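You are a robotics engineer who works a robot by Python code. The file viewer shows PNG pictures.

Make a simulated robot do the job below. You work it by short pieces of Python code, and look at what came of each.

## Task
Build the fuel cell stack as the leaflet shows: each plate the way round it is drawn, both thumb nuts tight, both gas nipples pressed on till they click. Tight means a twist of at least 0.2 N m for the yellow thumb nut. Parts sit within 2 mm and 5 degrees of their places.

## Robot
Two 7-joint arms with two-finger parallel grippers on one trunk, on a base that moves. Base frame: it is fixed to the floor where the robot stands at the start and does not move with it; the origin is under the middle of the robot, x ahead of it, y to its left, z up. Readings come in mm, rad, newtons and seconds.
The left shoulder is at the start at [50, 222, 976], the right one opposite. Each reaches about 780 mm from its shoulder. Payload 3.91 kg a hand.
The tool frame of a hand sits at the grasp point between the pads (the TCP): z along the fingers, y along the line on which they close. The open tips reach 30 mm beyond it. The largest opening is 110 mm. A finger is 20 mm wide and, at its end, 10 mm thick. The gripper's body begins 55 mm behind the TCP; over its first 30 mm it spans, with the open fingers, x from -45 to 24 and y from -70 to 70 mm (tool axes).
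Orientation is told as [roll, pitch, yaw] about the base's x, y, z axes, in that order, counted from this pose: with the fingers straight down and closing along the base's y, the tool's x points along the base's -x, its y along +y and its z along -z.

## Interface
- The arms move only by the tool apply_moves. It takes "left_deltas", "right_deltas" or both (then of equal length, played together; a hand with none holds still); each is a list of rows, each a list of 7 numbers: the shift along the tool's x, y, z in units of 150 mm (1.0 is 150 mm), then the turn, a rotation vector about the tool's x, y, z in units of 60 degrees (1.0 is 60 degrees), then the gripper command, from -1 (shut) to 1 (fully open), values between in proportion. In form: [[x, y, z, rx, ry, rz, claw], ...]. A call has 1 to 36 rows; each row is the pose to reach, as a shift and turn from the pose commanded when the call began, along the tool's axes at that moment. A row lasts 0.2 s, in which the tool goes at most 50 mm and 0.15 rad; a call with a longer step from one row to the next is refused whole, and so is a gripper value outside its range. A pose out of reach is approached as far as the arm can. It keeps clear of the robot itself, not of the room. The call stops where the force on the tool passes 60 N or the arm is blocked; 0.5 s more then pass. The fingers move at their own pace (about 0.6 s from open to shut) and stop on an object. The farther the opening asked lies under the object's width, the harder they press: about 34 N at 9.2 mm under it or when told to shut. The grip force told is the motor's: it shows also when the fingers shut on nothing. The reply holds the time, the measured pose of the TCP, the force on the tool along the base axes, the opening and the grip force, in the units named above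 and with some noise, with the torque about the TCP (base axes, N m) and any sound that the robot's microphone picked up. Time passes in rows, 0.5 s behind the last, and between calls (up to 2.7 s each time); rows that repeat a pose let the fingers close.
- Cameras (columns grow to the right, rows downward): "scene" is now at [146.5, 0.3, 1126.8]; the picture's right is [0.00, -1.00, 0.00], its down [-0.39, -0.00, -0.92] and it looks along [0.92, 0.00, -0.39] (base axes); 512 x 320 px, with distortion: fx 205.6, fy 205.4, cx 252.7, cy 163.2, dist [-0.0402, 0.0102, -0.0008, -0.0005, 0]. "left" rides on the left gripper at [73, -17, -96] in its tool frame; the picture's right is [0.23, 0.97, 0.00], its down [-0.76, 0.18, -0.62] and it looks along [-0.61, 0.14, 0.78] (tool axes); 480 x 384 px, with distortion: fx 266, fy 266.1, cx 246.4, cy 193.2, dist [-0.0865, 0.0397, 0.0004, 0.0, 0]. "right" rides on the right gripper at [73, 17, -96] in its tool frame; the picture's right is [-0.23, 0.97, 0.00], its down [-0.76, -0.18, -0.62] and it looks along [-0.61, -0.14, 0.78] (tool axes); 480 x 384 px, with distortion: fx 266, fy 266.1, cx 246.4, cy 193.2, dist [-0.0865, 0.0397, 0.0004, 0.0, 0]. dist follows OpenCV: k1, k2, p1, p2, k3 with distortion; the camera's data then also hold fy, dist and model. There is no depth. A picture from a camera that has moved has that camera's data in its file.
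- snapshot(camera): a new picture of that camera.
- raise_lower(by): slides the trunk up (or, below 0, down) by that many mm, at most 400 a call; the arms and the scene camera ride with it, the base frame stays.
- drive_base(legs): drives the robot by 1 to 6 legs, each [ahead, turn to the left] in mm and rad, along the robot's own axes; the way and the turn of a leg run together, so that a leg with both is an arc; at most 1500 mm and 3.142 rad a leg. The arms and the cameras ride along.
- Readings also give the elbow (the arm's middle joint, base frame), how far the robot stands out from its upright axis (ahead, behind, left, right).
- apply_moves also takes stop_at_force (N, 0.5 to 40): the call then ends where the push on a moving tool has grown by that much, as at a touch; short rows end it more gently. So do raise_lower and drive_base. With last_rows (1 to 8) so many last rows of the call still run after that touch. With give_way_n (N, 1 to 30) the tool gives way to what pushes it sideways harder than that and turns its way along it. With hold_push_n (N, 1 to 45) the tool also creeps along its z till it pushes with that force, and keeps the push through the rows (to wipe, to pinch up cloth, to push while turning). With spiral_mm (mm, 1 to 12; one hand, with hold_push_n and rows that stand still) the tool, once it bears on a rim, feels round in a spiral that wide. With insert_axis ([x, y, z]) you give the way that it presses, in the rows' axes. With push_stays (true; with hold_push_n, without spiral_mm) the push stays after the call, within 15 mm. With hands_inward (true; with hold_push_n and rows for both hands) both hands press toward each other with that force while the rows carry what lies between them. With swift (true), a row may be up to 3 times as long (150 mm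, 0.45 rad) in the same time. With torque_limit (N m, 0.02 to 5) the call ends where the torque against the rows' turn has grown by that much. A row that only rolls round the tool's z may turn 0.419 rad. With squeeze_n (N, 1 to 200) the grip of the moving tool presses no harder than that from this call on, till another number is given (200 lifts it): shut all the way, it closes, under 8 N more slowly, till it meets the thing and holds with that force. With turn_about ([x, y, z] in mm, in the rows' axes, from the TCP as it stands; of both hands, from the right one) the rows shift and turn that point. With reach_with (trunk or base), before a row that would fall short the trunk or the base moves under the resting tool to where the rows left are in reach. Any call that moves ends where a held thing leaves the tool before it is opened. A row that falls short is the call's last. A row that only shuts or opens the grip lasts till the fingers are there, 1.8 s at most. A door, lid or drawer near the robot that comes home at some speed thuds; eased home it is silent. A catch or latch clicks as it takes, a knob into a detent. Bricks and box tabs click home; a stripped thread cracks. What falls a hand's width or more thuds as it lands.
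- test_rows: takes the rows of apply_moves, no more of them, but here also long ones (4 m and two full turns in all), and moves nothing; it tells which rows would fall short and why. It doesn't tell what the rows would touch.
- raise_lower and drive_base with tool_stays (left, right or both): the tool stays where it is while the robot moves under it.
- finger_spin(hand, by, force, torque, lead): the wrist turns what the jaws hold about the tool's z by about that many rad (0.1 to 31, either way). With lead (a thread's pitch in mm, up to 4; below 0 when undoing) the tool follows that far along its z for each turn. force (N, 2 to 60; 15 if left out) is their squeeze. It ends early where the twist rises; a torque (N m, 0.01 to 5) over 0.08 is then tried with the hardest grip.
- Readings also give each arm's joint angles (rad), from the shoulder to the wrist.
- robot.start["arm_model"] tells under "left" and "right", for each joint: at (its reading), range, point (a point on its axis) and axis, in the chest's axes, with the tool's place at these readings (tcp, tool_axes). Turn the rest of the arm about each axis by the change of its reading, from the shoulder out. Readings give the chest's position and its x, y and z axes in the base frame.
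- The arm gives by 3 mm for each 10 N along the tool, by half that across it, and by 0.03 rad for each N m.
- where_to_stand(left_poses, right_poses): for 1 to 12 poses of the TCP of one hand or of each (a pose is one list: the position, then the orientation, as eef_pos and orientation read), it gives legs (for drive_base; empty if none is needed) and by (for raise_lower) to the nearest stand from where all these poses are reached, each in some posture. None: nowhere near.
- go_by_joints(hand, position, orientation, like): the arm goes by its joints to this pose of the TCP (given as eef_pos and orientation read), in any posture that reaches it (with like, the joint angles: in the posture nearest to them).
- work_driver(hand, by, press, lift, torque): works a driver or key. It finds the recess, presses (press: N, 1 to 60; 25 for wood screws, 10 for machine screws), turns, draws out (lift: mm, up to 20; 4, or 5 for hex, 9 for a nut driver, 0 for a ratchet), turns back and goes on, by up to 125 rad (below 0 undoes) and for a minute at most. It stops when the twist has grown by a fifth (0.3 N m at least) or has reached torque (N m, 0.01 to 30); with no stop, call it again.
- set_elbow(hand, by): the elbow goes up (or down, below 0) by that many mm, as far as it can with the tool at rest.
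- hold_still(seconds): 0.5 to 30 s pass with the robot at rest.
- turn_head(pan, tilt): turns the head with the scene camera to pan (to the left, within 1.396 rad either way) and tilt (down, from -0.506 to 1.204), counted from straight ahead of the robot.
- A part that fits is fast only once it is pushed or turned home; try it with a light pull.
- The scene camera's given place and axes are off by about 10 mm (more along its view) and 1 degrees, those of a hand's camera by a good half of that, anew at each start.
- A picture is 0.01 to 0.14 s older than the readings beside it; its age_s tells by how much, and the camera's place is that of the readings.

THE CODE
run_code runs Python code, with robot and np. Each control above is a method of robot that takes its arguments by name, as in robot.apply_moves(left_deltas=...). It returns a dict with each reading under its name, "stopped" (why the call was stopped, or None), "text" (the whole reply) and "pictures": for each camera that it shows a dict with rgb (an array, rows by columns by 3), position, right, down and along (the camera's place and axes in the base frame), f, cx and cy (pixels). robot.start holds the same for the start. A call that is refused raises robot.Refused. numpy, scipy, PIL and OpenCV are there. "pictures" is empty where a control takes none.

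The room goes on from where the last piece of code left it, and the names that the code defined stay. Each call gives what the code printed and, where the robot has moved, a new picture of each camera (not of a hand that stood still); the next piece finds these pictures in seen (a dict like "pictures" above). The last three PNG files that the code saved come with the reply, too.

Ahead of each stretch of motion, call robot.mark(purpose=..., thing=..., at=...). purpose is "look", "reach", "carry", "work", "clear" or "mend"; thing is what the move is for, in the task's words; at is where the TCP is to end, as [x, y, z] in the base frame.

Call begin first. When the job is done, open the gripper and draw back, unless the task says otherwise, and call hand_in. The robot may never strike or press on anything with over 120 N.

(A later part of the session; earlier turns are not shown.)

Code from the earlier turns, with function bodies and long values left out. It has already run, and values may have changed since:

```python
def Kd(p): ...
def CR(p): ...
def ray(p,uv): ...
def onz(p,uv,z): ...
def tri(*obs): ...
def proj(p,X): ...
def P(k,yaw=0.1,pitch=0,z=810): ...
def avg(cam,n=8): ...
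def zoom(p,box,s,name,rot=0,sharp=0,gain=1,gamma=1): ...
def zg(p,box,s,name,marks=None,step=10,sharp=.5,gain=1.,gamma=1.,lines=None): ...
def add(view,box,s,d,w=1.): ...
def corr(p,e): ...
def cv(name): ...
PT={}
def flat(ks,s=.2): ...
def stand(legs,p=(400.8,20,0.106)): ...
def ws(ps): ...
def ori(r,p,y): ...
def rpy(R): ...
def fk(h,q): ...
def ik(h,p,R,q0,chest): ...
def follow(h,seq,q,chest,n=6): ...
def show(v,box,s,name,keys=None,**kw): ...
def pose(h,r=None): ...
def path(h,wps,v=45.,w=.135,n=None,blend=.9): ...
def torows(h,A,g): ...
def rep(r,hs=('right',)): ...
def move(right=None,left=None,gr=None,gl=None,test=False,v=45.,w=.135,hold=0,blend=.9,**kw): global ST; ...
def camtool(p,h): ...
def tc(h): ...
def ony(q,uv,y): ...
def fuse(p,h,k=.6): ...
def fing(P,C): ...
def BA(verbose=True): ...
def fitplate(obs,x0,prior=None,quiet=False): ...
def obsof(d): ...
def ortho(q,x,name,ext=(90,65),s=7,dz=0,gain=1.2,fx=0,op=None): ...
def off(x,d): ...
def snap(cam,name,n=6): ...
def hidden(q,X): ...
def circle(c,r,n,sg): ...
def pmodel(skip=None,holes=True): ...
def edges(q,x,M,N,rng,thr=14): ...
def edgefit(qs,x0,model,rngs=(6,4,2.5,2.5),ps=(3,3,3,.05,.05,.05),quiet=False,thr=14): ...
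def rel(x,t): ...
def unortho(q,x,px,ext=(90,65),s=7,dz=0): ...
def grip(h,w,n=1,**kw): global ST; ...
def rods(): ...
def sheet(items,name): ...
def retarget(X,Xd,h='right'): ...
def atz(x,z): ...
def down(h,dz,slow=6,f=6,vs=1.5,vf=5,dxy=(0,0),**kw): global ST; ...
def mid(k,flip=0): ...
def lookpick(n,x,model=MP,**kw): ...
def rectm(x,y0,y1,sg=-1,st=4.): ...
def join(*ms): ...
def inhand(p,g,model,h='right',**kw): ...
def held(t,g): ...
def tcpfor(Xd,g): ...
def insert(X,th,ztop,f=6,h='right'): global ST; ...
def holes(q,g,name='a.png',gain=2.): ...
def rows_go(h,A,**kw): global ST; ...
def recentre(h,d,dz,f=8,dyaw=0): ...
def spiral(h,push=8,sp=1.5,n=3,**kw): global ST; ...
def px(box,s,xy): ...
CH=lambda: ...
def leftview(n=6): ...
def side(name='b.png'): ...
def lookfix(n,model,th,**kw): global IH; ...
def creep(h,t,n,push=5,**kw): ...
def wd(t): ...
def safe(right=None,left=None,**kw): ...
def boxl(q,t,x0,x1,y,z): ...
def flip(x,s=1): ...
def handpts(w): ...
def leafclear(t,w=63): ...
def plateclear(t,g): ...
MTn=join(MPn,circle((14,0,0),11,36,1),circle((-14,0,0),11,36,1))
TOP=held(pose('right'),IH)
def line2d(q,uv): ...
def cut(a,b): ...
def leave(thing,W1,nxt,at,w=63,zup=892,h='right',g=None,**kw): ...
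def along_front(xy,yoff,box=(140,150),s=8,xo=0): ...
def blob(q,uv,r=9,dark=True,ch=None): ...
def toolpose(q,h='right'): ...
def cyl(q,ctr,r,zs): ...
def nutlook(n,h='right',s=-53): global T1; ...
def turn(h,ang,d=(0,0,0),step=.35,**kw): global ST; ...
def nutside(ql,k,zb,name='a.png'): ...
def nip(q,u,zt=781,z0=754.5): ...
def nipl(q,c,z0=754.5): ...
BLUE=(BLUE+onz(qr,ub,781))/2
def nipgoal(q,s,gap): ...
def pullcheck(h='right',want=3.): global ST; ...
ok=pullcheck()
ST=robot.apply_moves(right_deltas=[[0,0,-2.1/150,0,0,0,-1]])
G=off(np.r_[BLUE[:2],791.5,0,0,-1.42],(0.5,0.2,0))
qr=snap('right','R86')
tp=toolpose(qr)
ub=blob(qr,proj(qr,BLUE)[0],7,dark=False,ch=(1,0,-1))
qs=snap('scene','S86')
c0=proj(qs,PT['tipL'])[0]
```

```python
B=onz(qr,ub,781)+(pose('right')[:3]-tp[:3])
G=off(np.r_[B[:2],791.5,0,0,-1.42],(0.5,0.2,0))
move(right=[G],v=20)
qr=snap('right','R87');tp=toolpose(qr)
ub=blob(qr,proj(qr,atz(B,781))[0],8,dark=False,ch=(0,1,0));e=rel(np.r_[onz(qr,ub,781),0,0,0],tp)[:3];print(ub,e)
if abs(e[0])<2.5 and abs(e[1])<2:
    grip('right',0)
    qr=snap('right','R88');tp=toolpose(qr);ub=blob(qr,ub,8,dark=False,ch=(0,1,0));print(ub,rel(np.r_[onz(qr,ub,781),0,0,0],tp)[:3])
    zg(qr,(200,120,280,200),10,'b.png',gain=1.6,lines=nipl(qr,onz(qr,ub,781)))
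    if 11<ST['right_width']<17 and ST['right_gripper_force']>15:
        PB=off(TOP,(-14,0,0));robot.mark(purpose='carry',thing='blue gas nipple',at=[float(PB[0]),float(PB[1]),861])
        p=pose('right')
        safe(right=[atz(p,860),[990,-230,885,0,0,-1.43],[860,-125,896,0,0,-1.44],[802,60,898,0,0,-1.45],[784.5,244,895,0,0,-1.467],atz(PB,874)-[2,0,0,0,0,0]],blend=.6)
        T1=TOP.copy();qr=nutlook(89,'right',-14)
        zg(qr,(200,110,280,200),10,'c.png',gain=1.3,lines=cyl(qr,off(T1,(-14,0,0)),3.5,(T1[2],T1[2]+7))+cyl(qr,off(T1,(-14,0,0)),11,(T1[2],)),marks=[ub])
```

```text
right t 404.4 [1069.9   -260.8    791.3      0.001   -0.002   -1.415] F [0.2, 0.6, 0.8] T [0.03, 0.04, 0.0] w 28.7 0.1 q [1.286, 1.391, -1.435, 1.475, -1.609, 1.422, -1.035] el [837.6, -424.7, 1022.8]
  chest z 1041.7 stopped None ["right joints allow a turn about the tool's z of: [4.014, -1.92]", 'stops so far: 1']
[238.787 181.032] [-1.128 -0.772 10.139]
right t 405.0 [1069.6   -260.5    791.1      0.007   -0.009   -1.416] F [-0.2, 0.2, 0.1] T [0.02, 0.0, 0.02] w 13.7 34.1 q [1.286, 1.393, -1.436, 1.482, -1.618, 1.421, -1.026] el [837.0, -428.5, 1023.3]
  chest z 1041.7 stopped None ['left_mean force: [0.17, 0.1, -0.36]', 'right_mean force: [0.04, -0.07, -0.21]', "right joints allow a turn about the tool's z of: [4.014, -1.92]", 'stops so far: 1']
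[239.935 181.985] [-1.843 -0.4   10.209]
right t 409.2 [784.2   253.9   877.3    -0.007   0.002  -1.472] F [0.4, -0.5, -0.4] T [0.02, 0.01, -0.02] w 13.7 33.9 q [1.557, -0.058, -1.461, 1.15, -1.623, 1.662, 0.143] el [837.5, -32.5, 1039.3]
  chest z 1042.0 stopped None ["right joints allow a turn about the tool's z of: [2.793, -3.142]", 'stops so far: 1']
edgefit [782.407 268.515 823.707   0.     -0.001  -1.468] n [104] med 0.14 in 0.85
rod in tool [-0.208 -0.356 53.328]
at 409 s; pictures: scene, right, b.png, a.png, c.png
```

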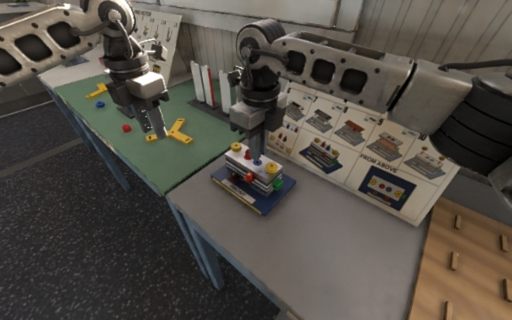

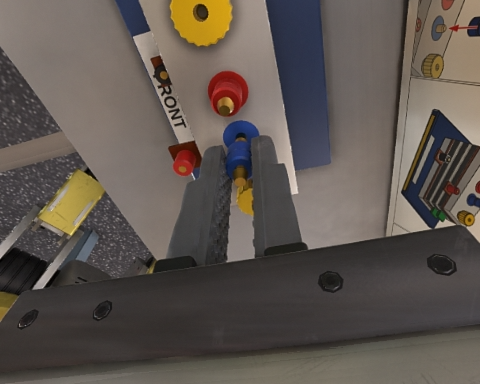

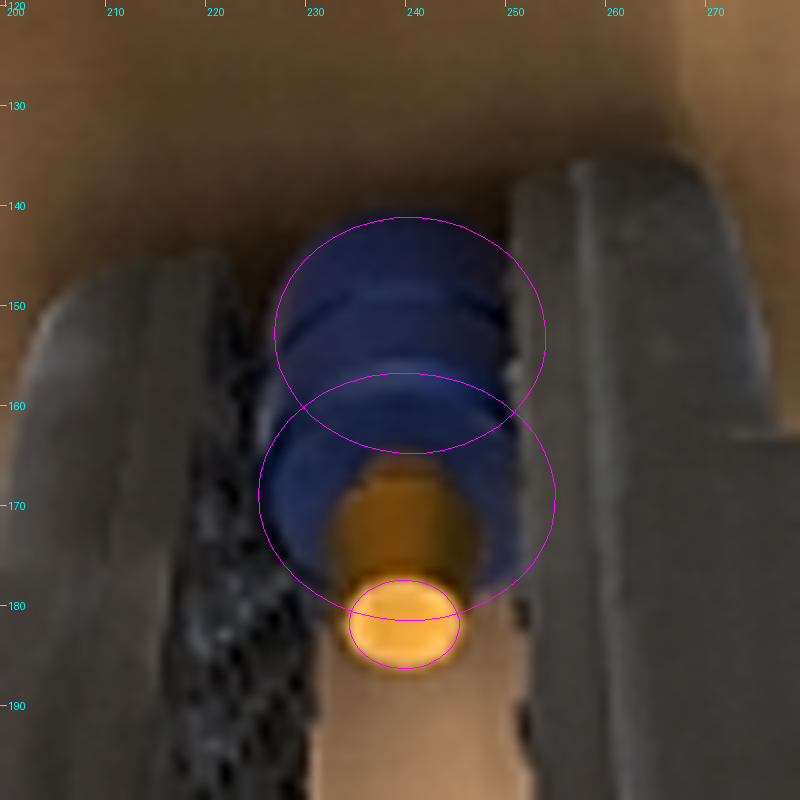

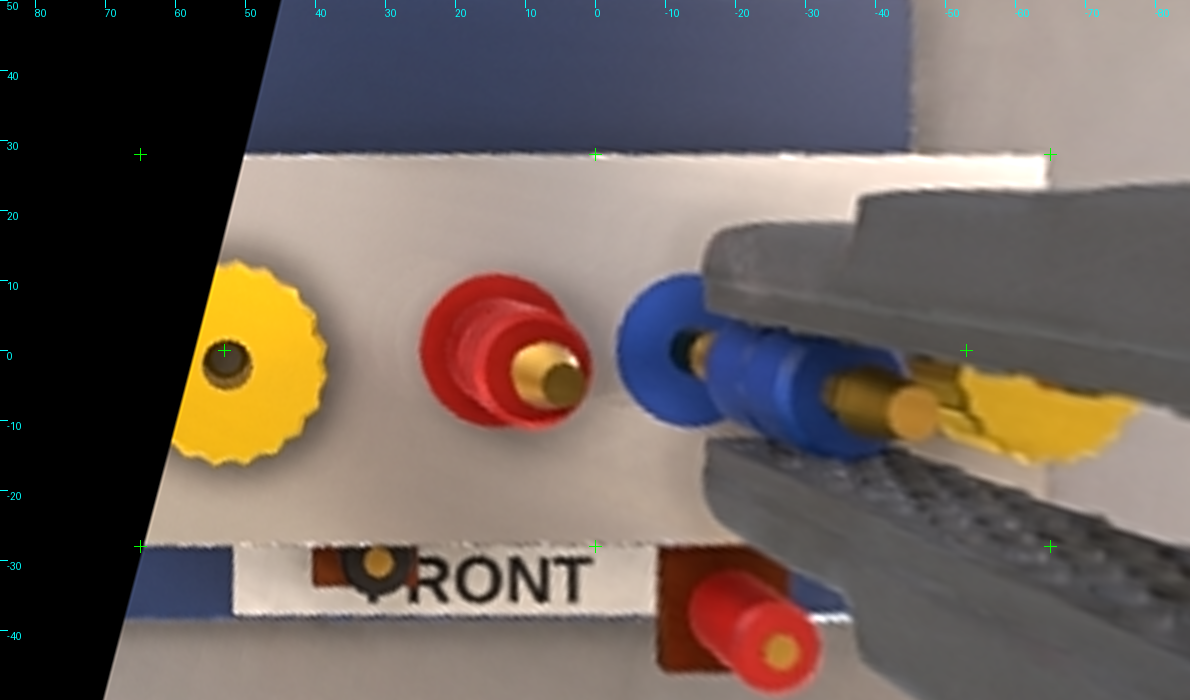

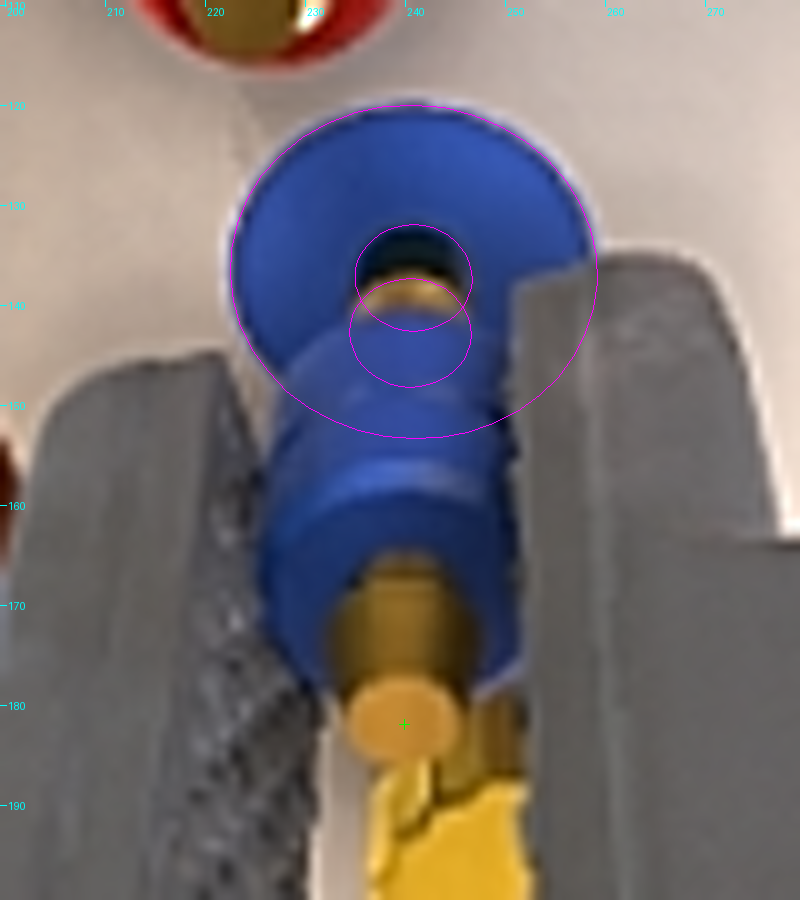

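```python
NP=np.array([-0.5,-0.25,35.8]);t=nipgoal(qr,-14,0);p=pose('right');print(t-p)
down('right',18.5,slow=11,f=6,vs=1.5,vf=4,dxy=(t-p)[:2])
qr=nutlook(90,'right',-14)
zg(qr,(200,110,280,200),10,'c.png',gain=1.2,lines=cyl(qr,off(T1,(-14,0,0)),7.3,(T1[2],))+cyl(qr,off(T1,(-14,0,0)),11,(T1[2],)),marks=[(239.9,181.4)])
```

```text
[ -0.494   0.377 -17.525   0.007  -0.002   0.005]
right t 411.5 [784.8   254.2   859.5    -0.004   0.002  -1.469] F [1.0, 0.3, 2.3] T [-0.08, -0.04, 0.0] w 13.7 33.9 q [1.529, -0.061, -1.482, 1.15, -1.642, 1.635, 0.141] el [834.0, -31.7, 1031.5]
  chest z 1042.0 stopped None ["right joints allow a turn about the tool's z of: [2.793, -3.142]", 'stops so far: 1']
edgefit [783.778 268.371 822.764   0.001   0.     -1.47 ] n [94] med 0.14 in 0.81
rod in tool [-0.301  0.145 36.415]
at 411 s; pictures: scene, right, a.png, c.png
```

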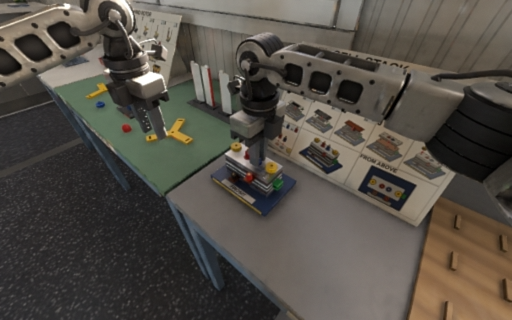

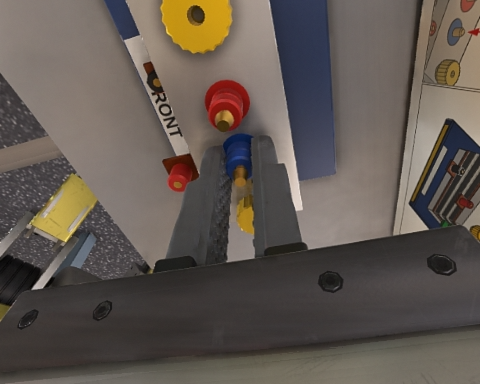

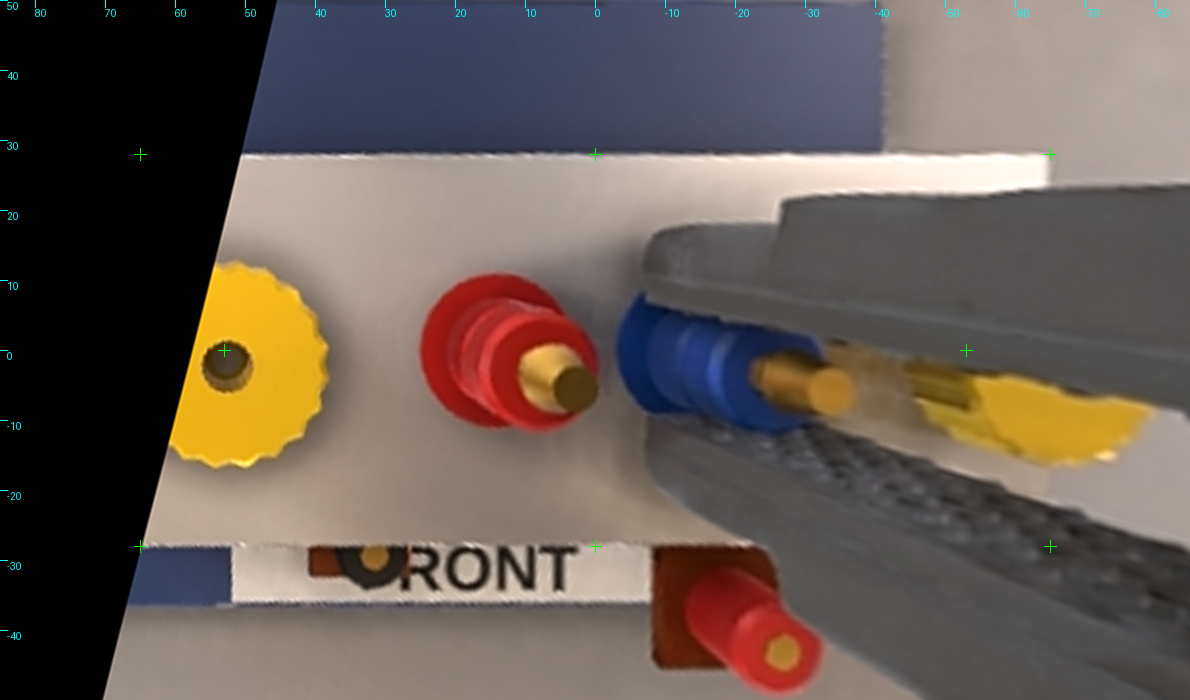

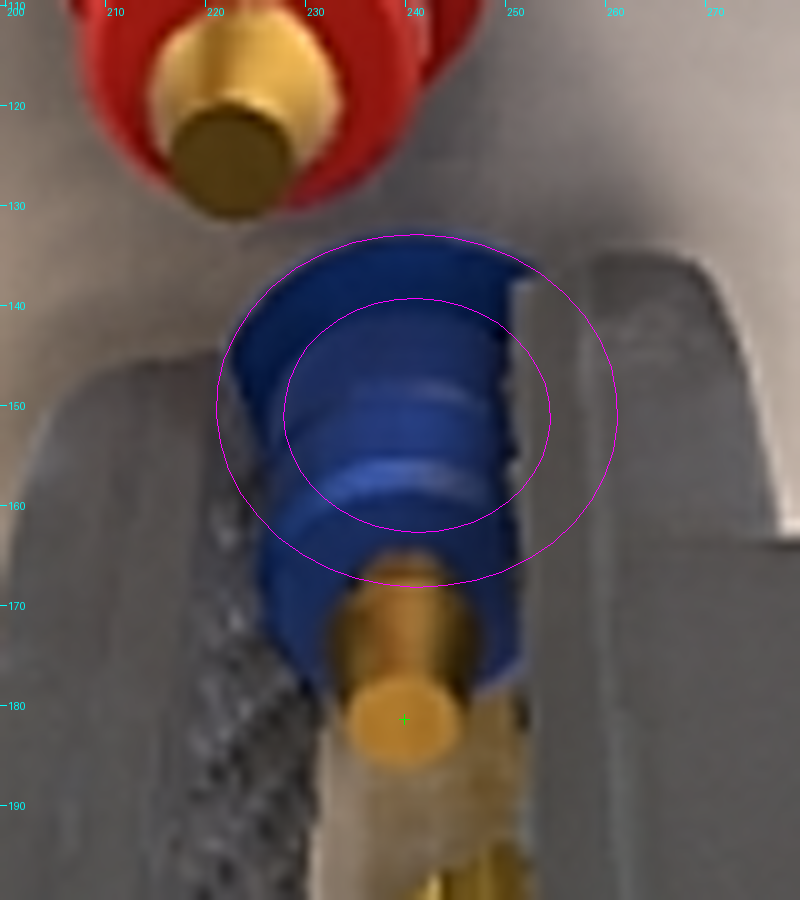

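```python
p=pose('right');t=p+[0.2,0,0,0,0,0]
robot.mark(purpose='work',thing='blue gas nipple',at=[float(p[0]),float(p[1]),858.5])
creep('right',t,5,push=22)
qr=nutlook(91,'right',-14)
if 'snap' in ST['text'] or 'click' in ST['text']:
    dz=(ST['right_ft_force'][2]+3.5)*.45
    ST=robot.apply_moves(right_deltas=[[0,0,-dz*k/150,0,0,0,-1] for k in (.45,.8,1.)]);rep(ST,['right'])
    qr=nutlook(92,'right',-14)
zg(qr,(200,110,280,200),10,'c.png',gain=1.2,lines=cyl(qr,off(T1,(-14,0,0)),7.3,(T1[2],))+cyl(qr,off(T1,(-14,0,0)),11,(T1[2],)),marks=[(239.9,181.4)])
```

```text
right t 412.6 [785.1   255.8   858.7    -0.001   0.004  -1.469] F [2.8, -4.3, 20.5] T [-0.08, -0.06, -0.02] w 13.7 34.1 q [1.525, -0.059, -1.485, 1.15, -1.648, 1.628, 0.143] el [833.4, -27.1, 1032.0]
  chest z 1041.9 stopped None ['left_mean force: [-0.07, 0.17, 0.41]', 'right_mean force: [1.5, -3.7, 19.41]', "right joints allow a turn about the tool's z of: [2.793, -3.142]", 'heard: snap', 'stops so far: 1']
edgefit [783.177 269.53  823.472   0.001   0.     -1.468] n [87] med 0.15 in 0.82
rod in tool [-0.43  -0.228 34.978]
right t 413.4 [785.2   255.9   858.6    -0.001   0.002  -1.47 ] F [0.8, -2.5, 0.0] T [0.06, -0.08, -0.02] w 13.7 33.6 q [1.529, -0.059, -1.485, 1.154, -1.644, 1.632, 0.143] el [833.4, -27.1, 1032.0]
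  chest z 1042.9 stopped None ["right joints allow a turn about the tool's z of: [2.793, -3.142]", 'stops so far: 1']
edgefit [784.041 269.571 823.013   0.001   0.001  -1.468] n [91] med 0.15 in 0.88
rod in tool [-0.456 -0.228 35.027]
at 413 s; pictures: scene, a.png, c.png
```

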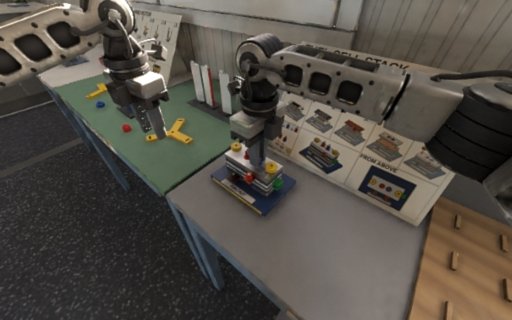

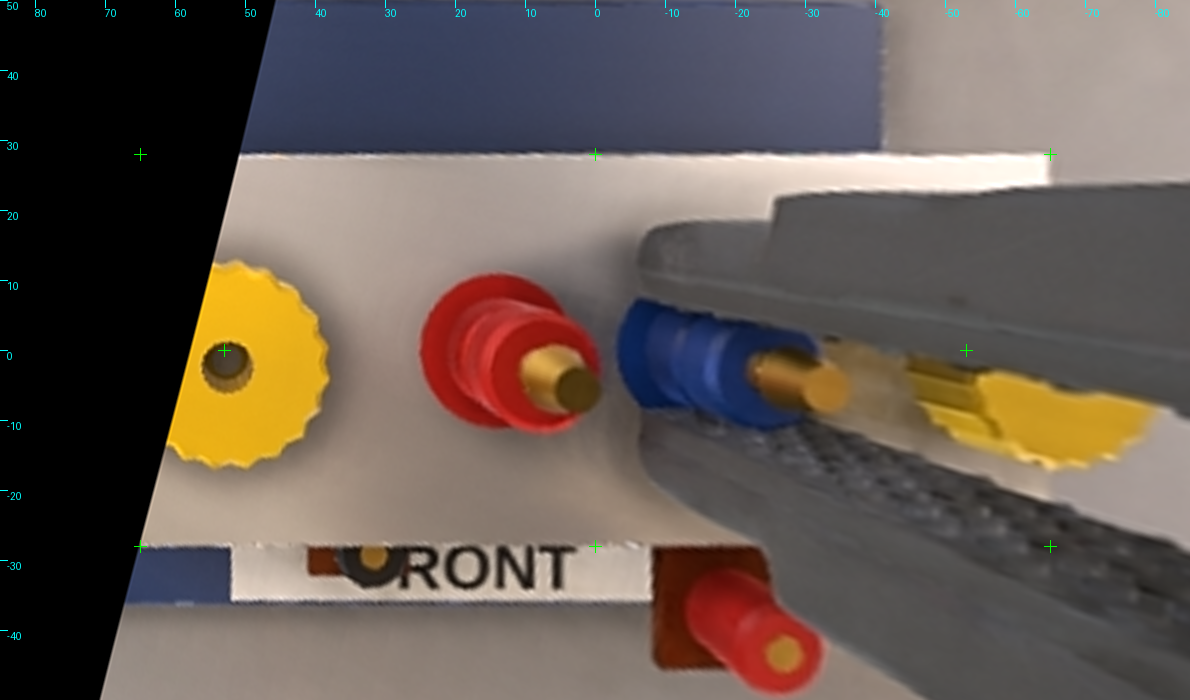

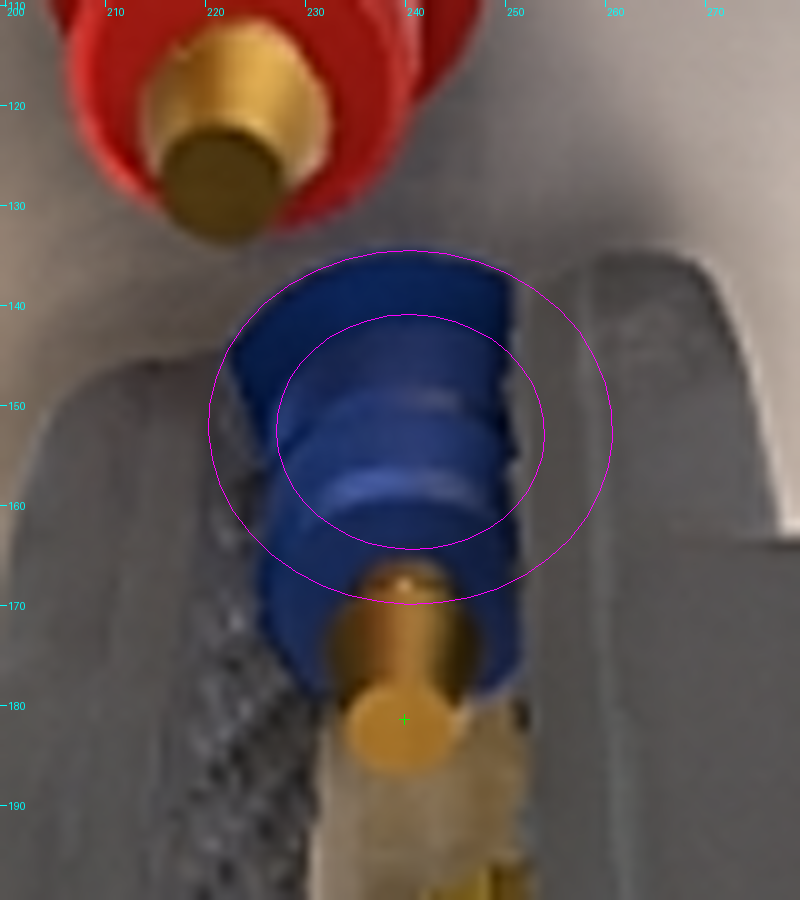

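```python
ST=robot.apply_moves(right_deltas=[[0,0,-2.0/150,0,0,0,-1]]);rep(ST,['right'])
qr=nutlook(93,'right',-14)
held_ok=ST['right_ft_force'][2]<-2 and rel(off(T1,(-14,0,0)),toolpose(qr))[2]<35.5;print(held_ok)
if held_ok:
    END=[790,215,975,0,0,-1.467]
    robot.mark(purpose='clear',thing='blue gas nipple',at=END[:3])
    grip('right',40)
    p=pose('right');safe(right=[atz(p,925),END],gr=90,blend=.5)
    qr=snap('right','R94',10);qs=snap('scene','S94',10)
    zg(qr,(120,0,360,190),4,'a.png',gain=1.1)
    c0=proj(qs,TOP[:3]-[0,0,20])[0];sheet([(qs,c0,50,10,{})],'b.png')
    zg(qs,(255,30,512,235),4,'c.png',gain=1.3)
```

```text
right t 413.8 [785.2   255.9   858.6    -0.001   0.002  -1.47 ] F [-0.1, -1.7, -5.3] T [0.07, -0.08, 0.03] w 13.7 34.2 q [1.529, -0.059, -1.485, 1.154, -1.644, 1.632, 0.143] el [833.4, -27.1, 1032.0]
  chest z 1043.0 stopped None ["right joints allow a turn about the tool's z of: [2.793, -3.142]", 'stops so far: 1']
edgefit [784.013 269.573 823.002   0.001   0.001  -1.468] n [89] med 0.14 in 0.89
rod in tool [-0.442 -0.219 35.033]
True
right t 414.8 [785.2   256.    858.9    -0.002   0.003  -1.468] F [0.5, -0.9, -0.8] T [0.0, 0.0, 0.01] w 40.1 0.1 q [1.529, -0.058, -1.485, 1.155, -1.644, 1.63, 0.143] el [835.8, -27.6, 1032.5]
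  chest z 1043.2 stopped None ['left_mean force: [-0.19, 0.02, -0.14]', 'right_mean force: [-0.18, -0.54, -0.15]', "right joints allow a turn about the tool's z of: [2.793, -3.142]", 'stops so far: 1']
right t 416.5 [790.9   213.5   977.7    -0.001   0.005  -1.47 ] F [-0.4, -0.6, 0.6] T [-0.03, 0.01, -0.01] w 90.1 0.0 q [1.78, 0.065, -1.433, 1.29, -1.408, 1.768, 0.192] el [854.4, -62.6, 1108.3]
  chest z 1043.0 stopped None ["right joints allow a turn about the tool's z of: [2.793, -3.142]", 'stops so far: 1']
at 416 s; pictures: scene, right, a.png, b.png, c.png
```

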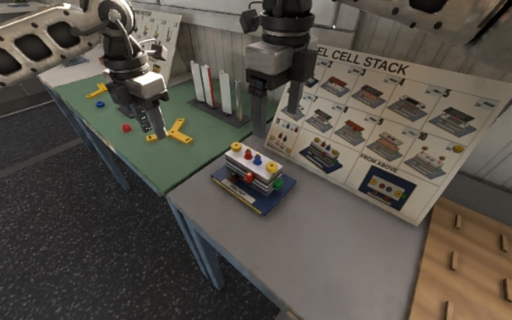

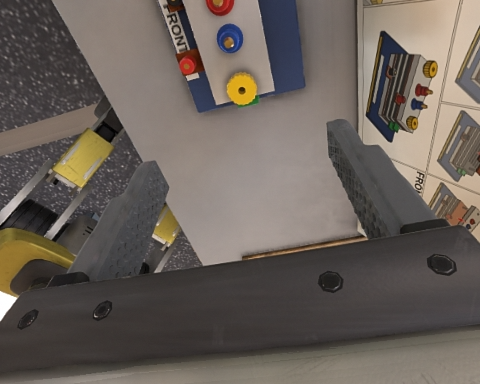

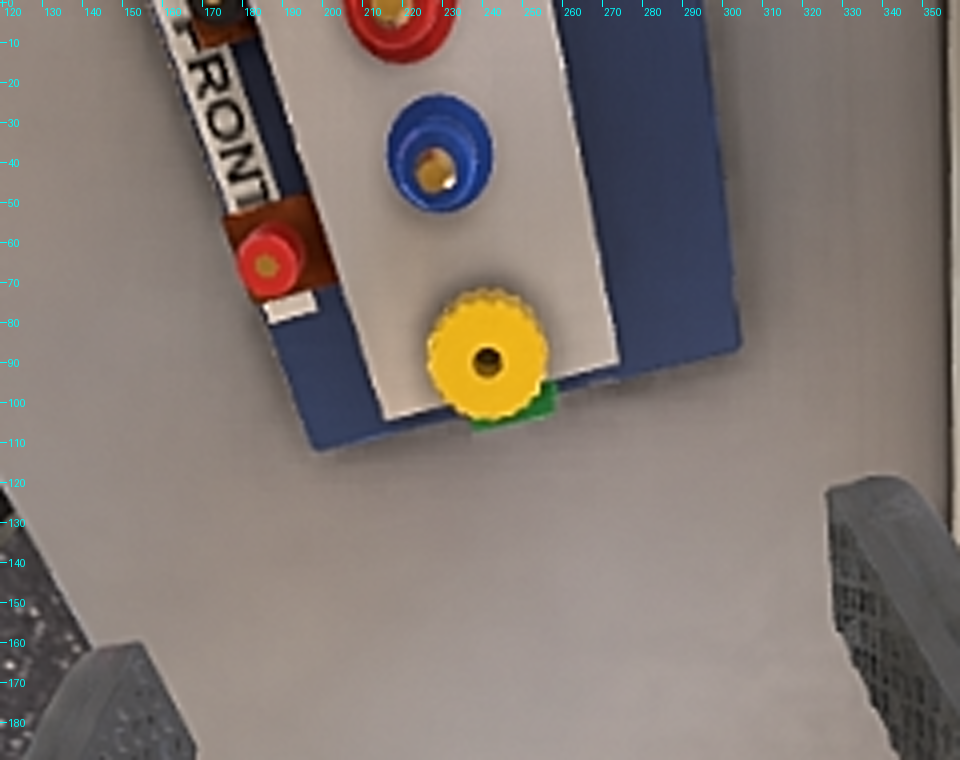

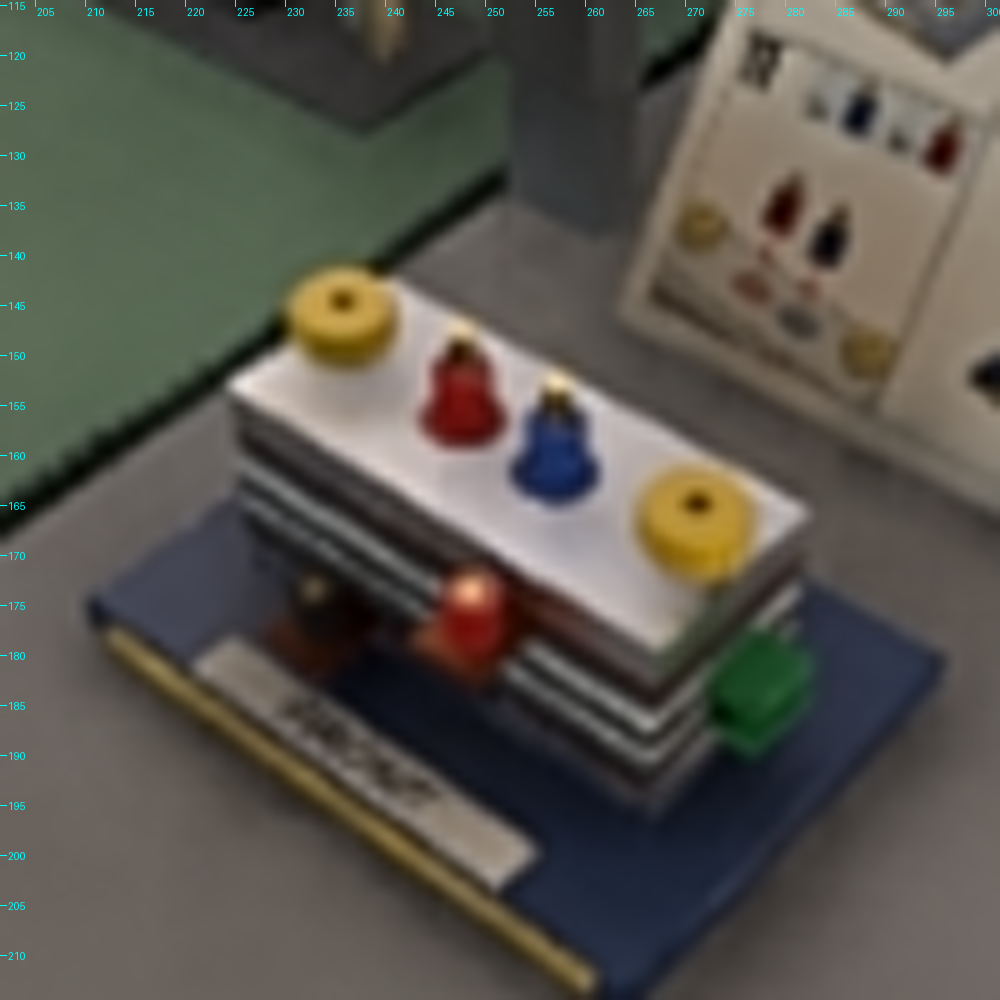

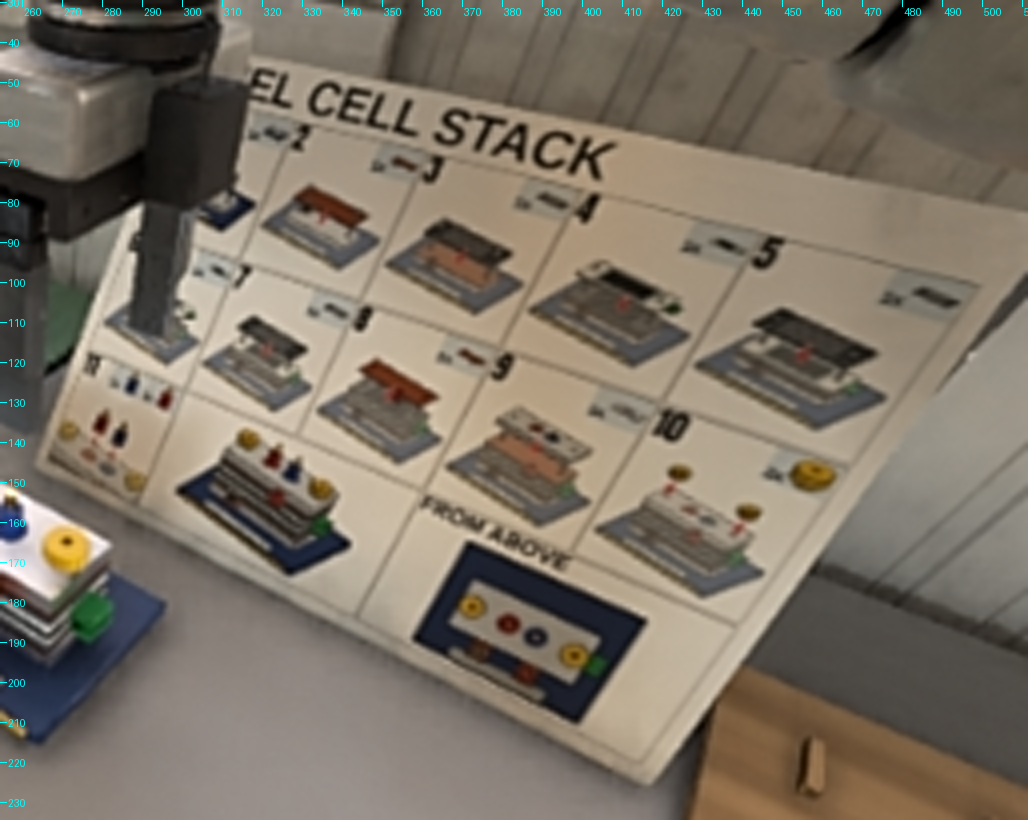

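```python
T1=TOP.copy();qr=nutlook(95,'right',-53);F0=np.r_[T1[:3],0,0,T1[5]]
un=blob(qr,(241.3,89.6),6);ub=blob(qr,(228,41.7),8,dark=False,ch=(1,0,0))
print('right nut',rel(np.r_[onz(qr,un,T1[2]+15.3),0,0,0],F0)[:3],'blue stem',rel(np.r_[onz(qr,ub,T1[2]+25),0,0,0],F0)[:3])
q=cv('R93');Tq=edgefit(q,np.r_[784,269.6,823,0,0,-1.467],MTn,ps=(3,3,3,.003,.003,.003),thr=8)
ur=blob(q,(221.5,128),7.5,ch=(1,0,0));print('red stem',ur,rel(np.r_[onz(q,ur,Tq[2]+26.5),0,0,0],np.r_[Tq[:3],0,0,Tq[5]])[:3])
zg(qr,(355,20,450,150),7,None,gain=1.2).rotate(90,expand=True).save('b.png')
zg(cv('L65'),(140,75,345,215),5,None,gain=1.5).rotate(180).save('c.png')
```

```text
edgefit [783.701 269.166 823.287   0.      0.001  -1.467] n [117] med 0.11 in 0.93
rod in tool [  1.959  -1.216 153.86 ]
right nut [-53.15    0.207 -15.3  ] blue stem [-13.65    0.888 -25.   ]
edgefit [784.011 269.573 823.003   0.001   0.001  -1.468] n [89] med 0.14 in 0.89
red stem [221.966 128.598] [ 13.395  -0.069 -26.5  ]
at 416 s; pictures: a.png, b.png, c.png
```

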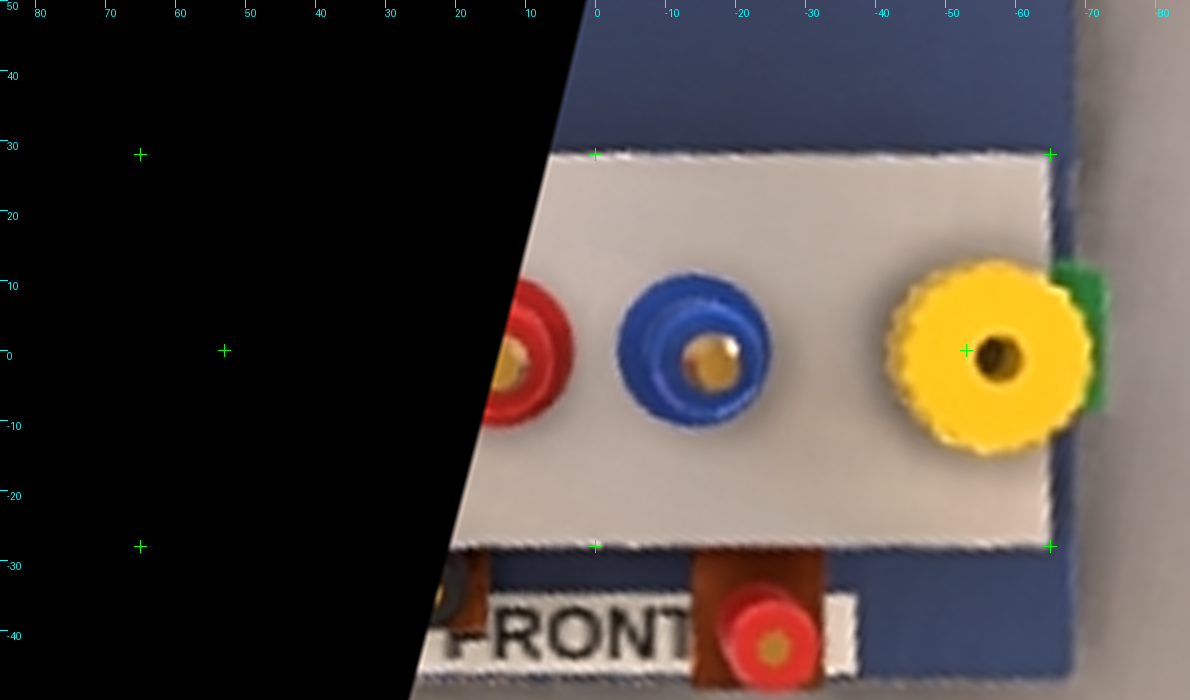

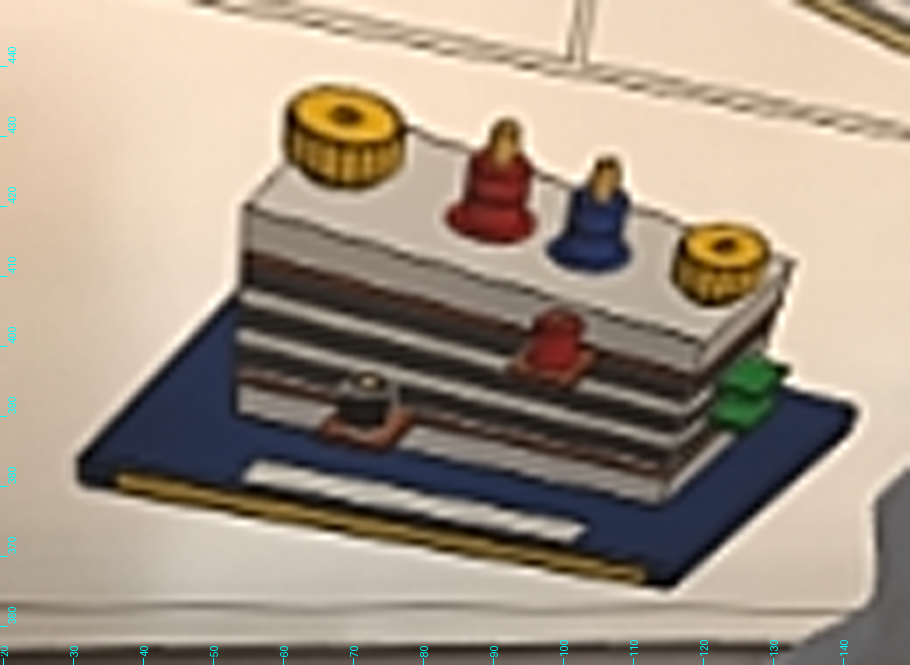

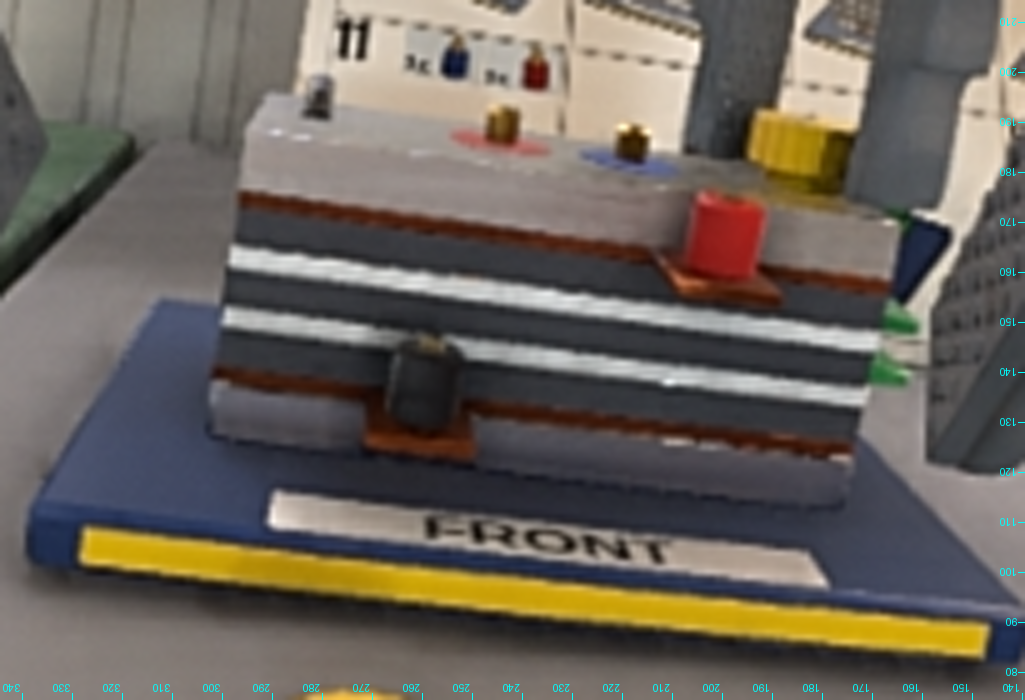

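Request:
hand_in()

```text
Handed in.
```

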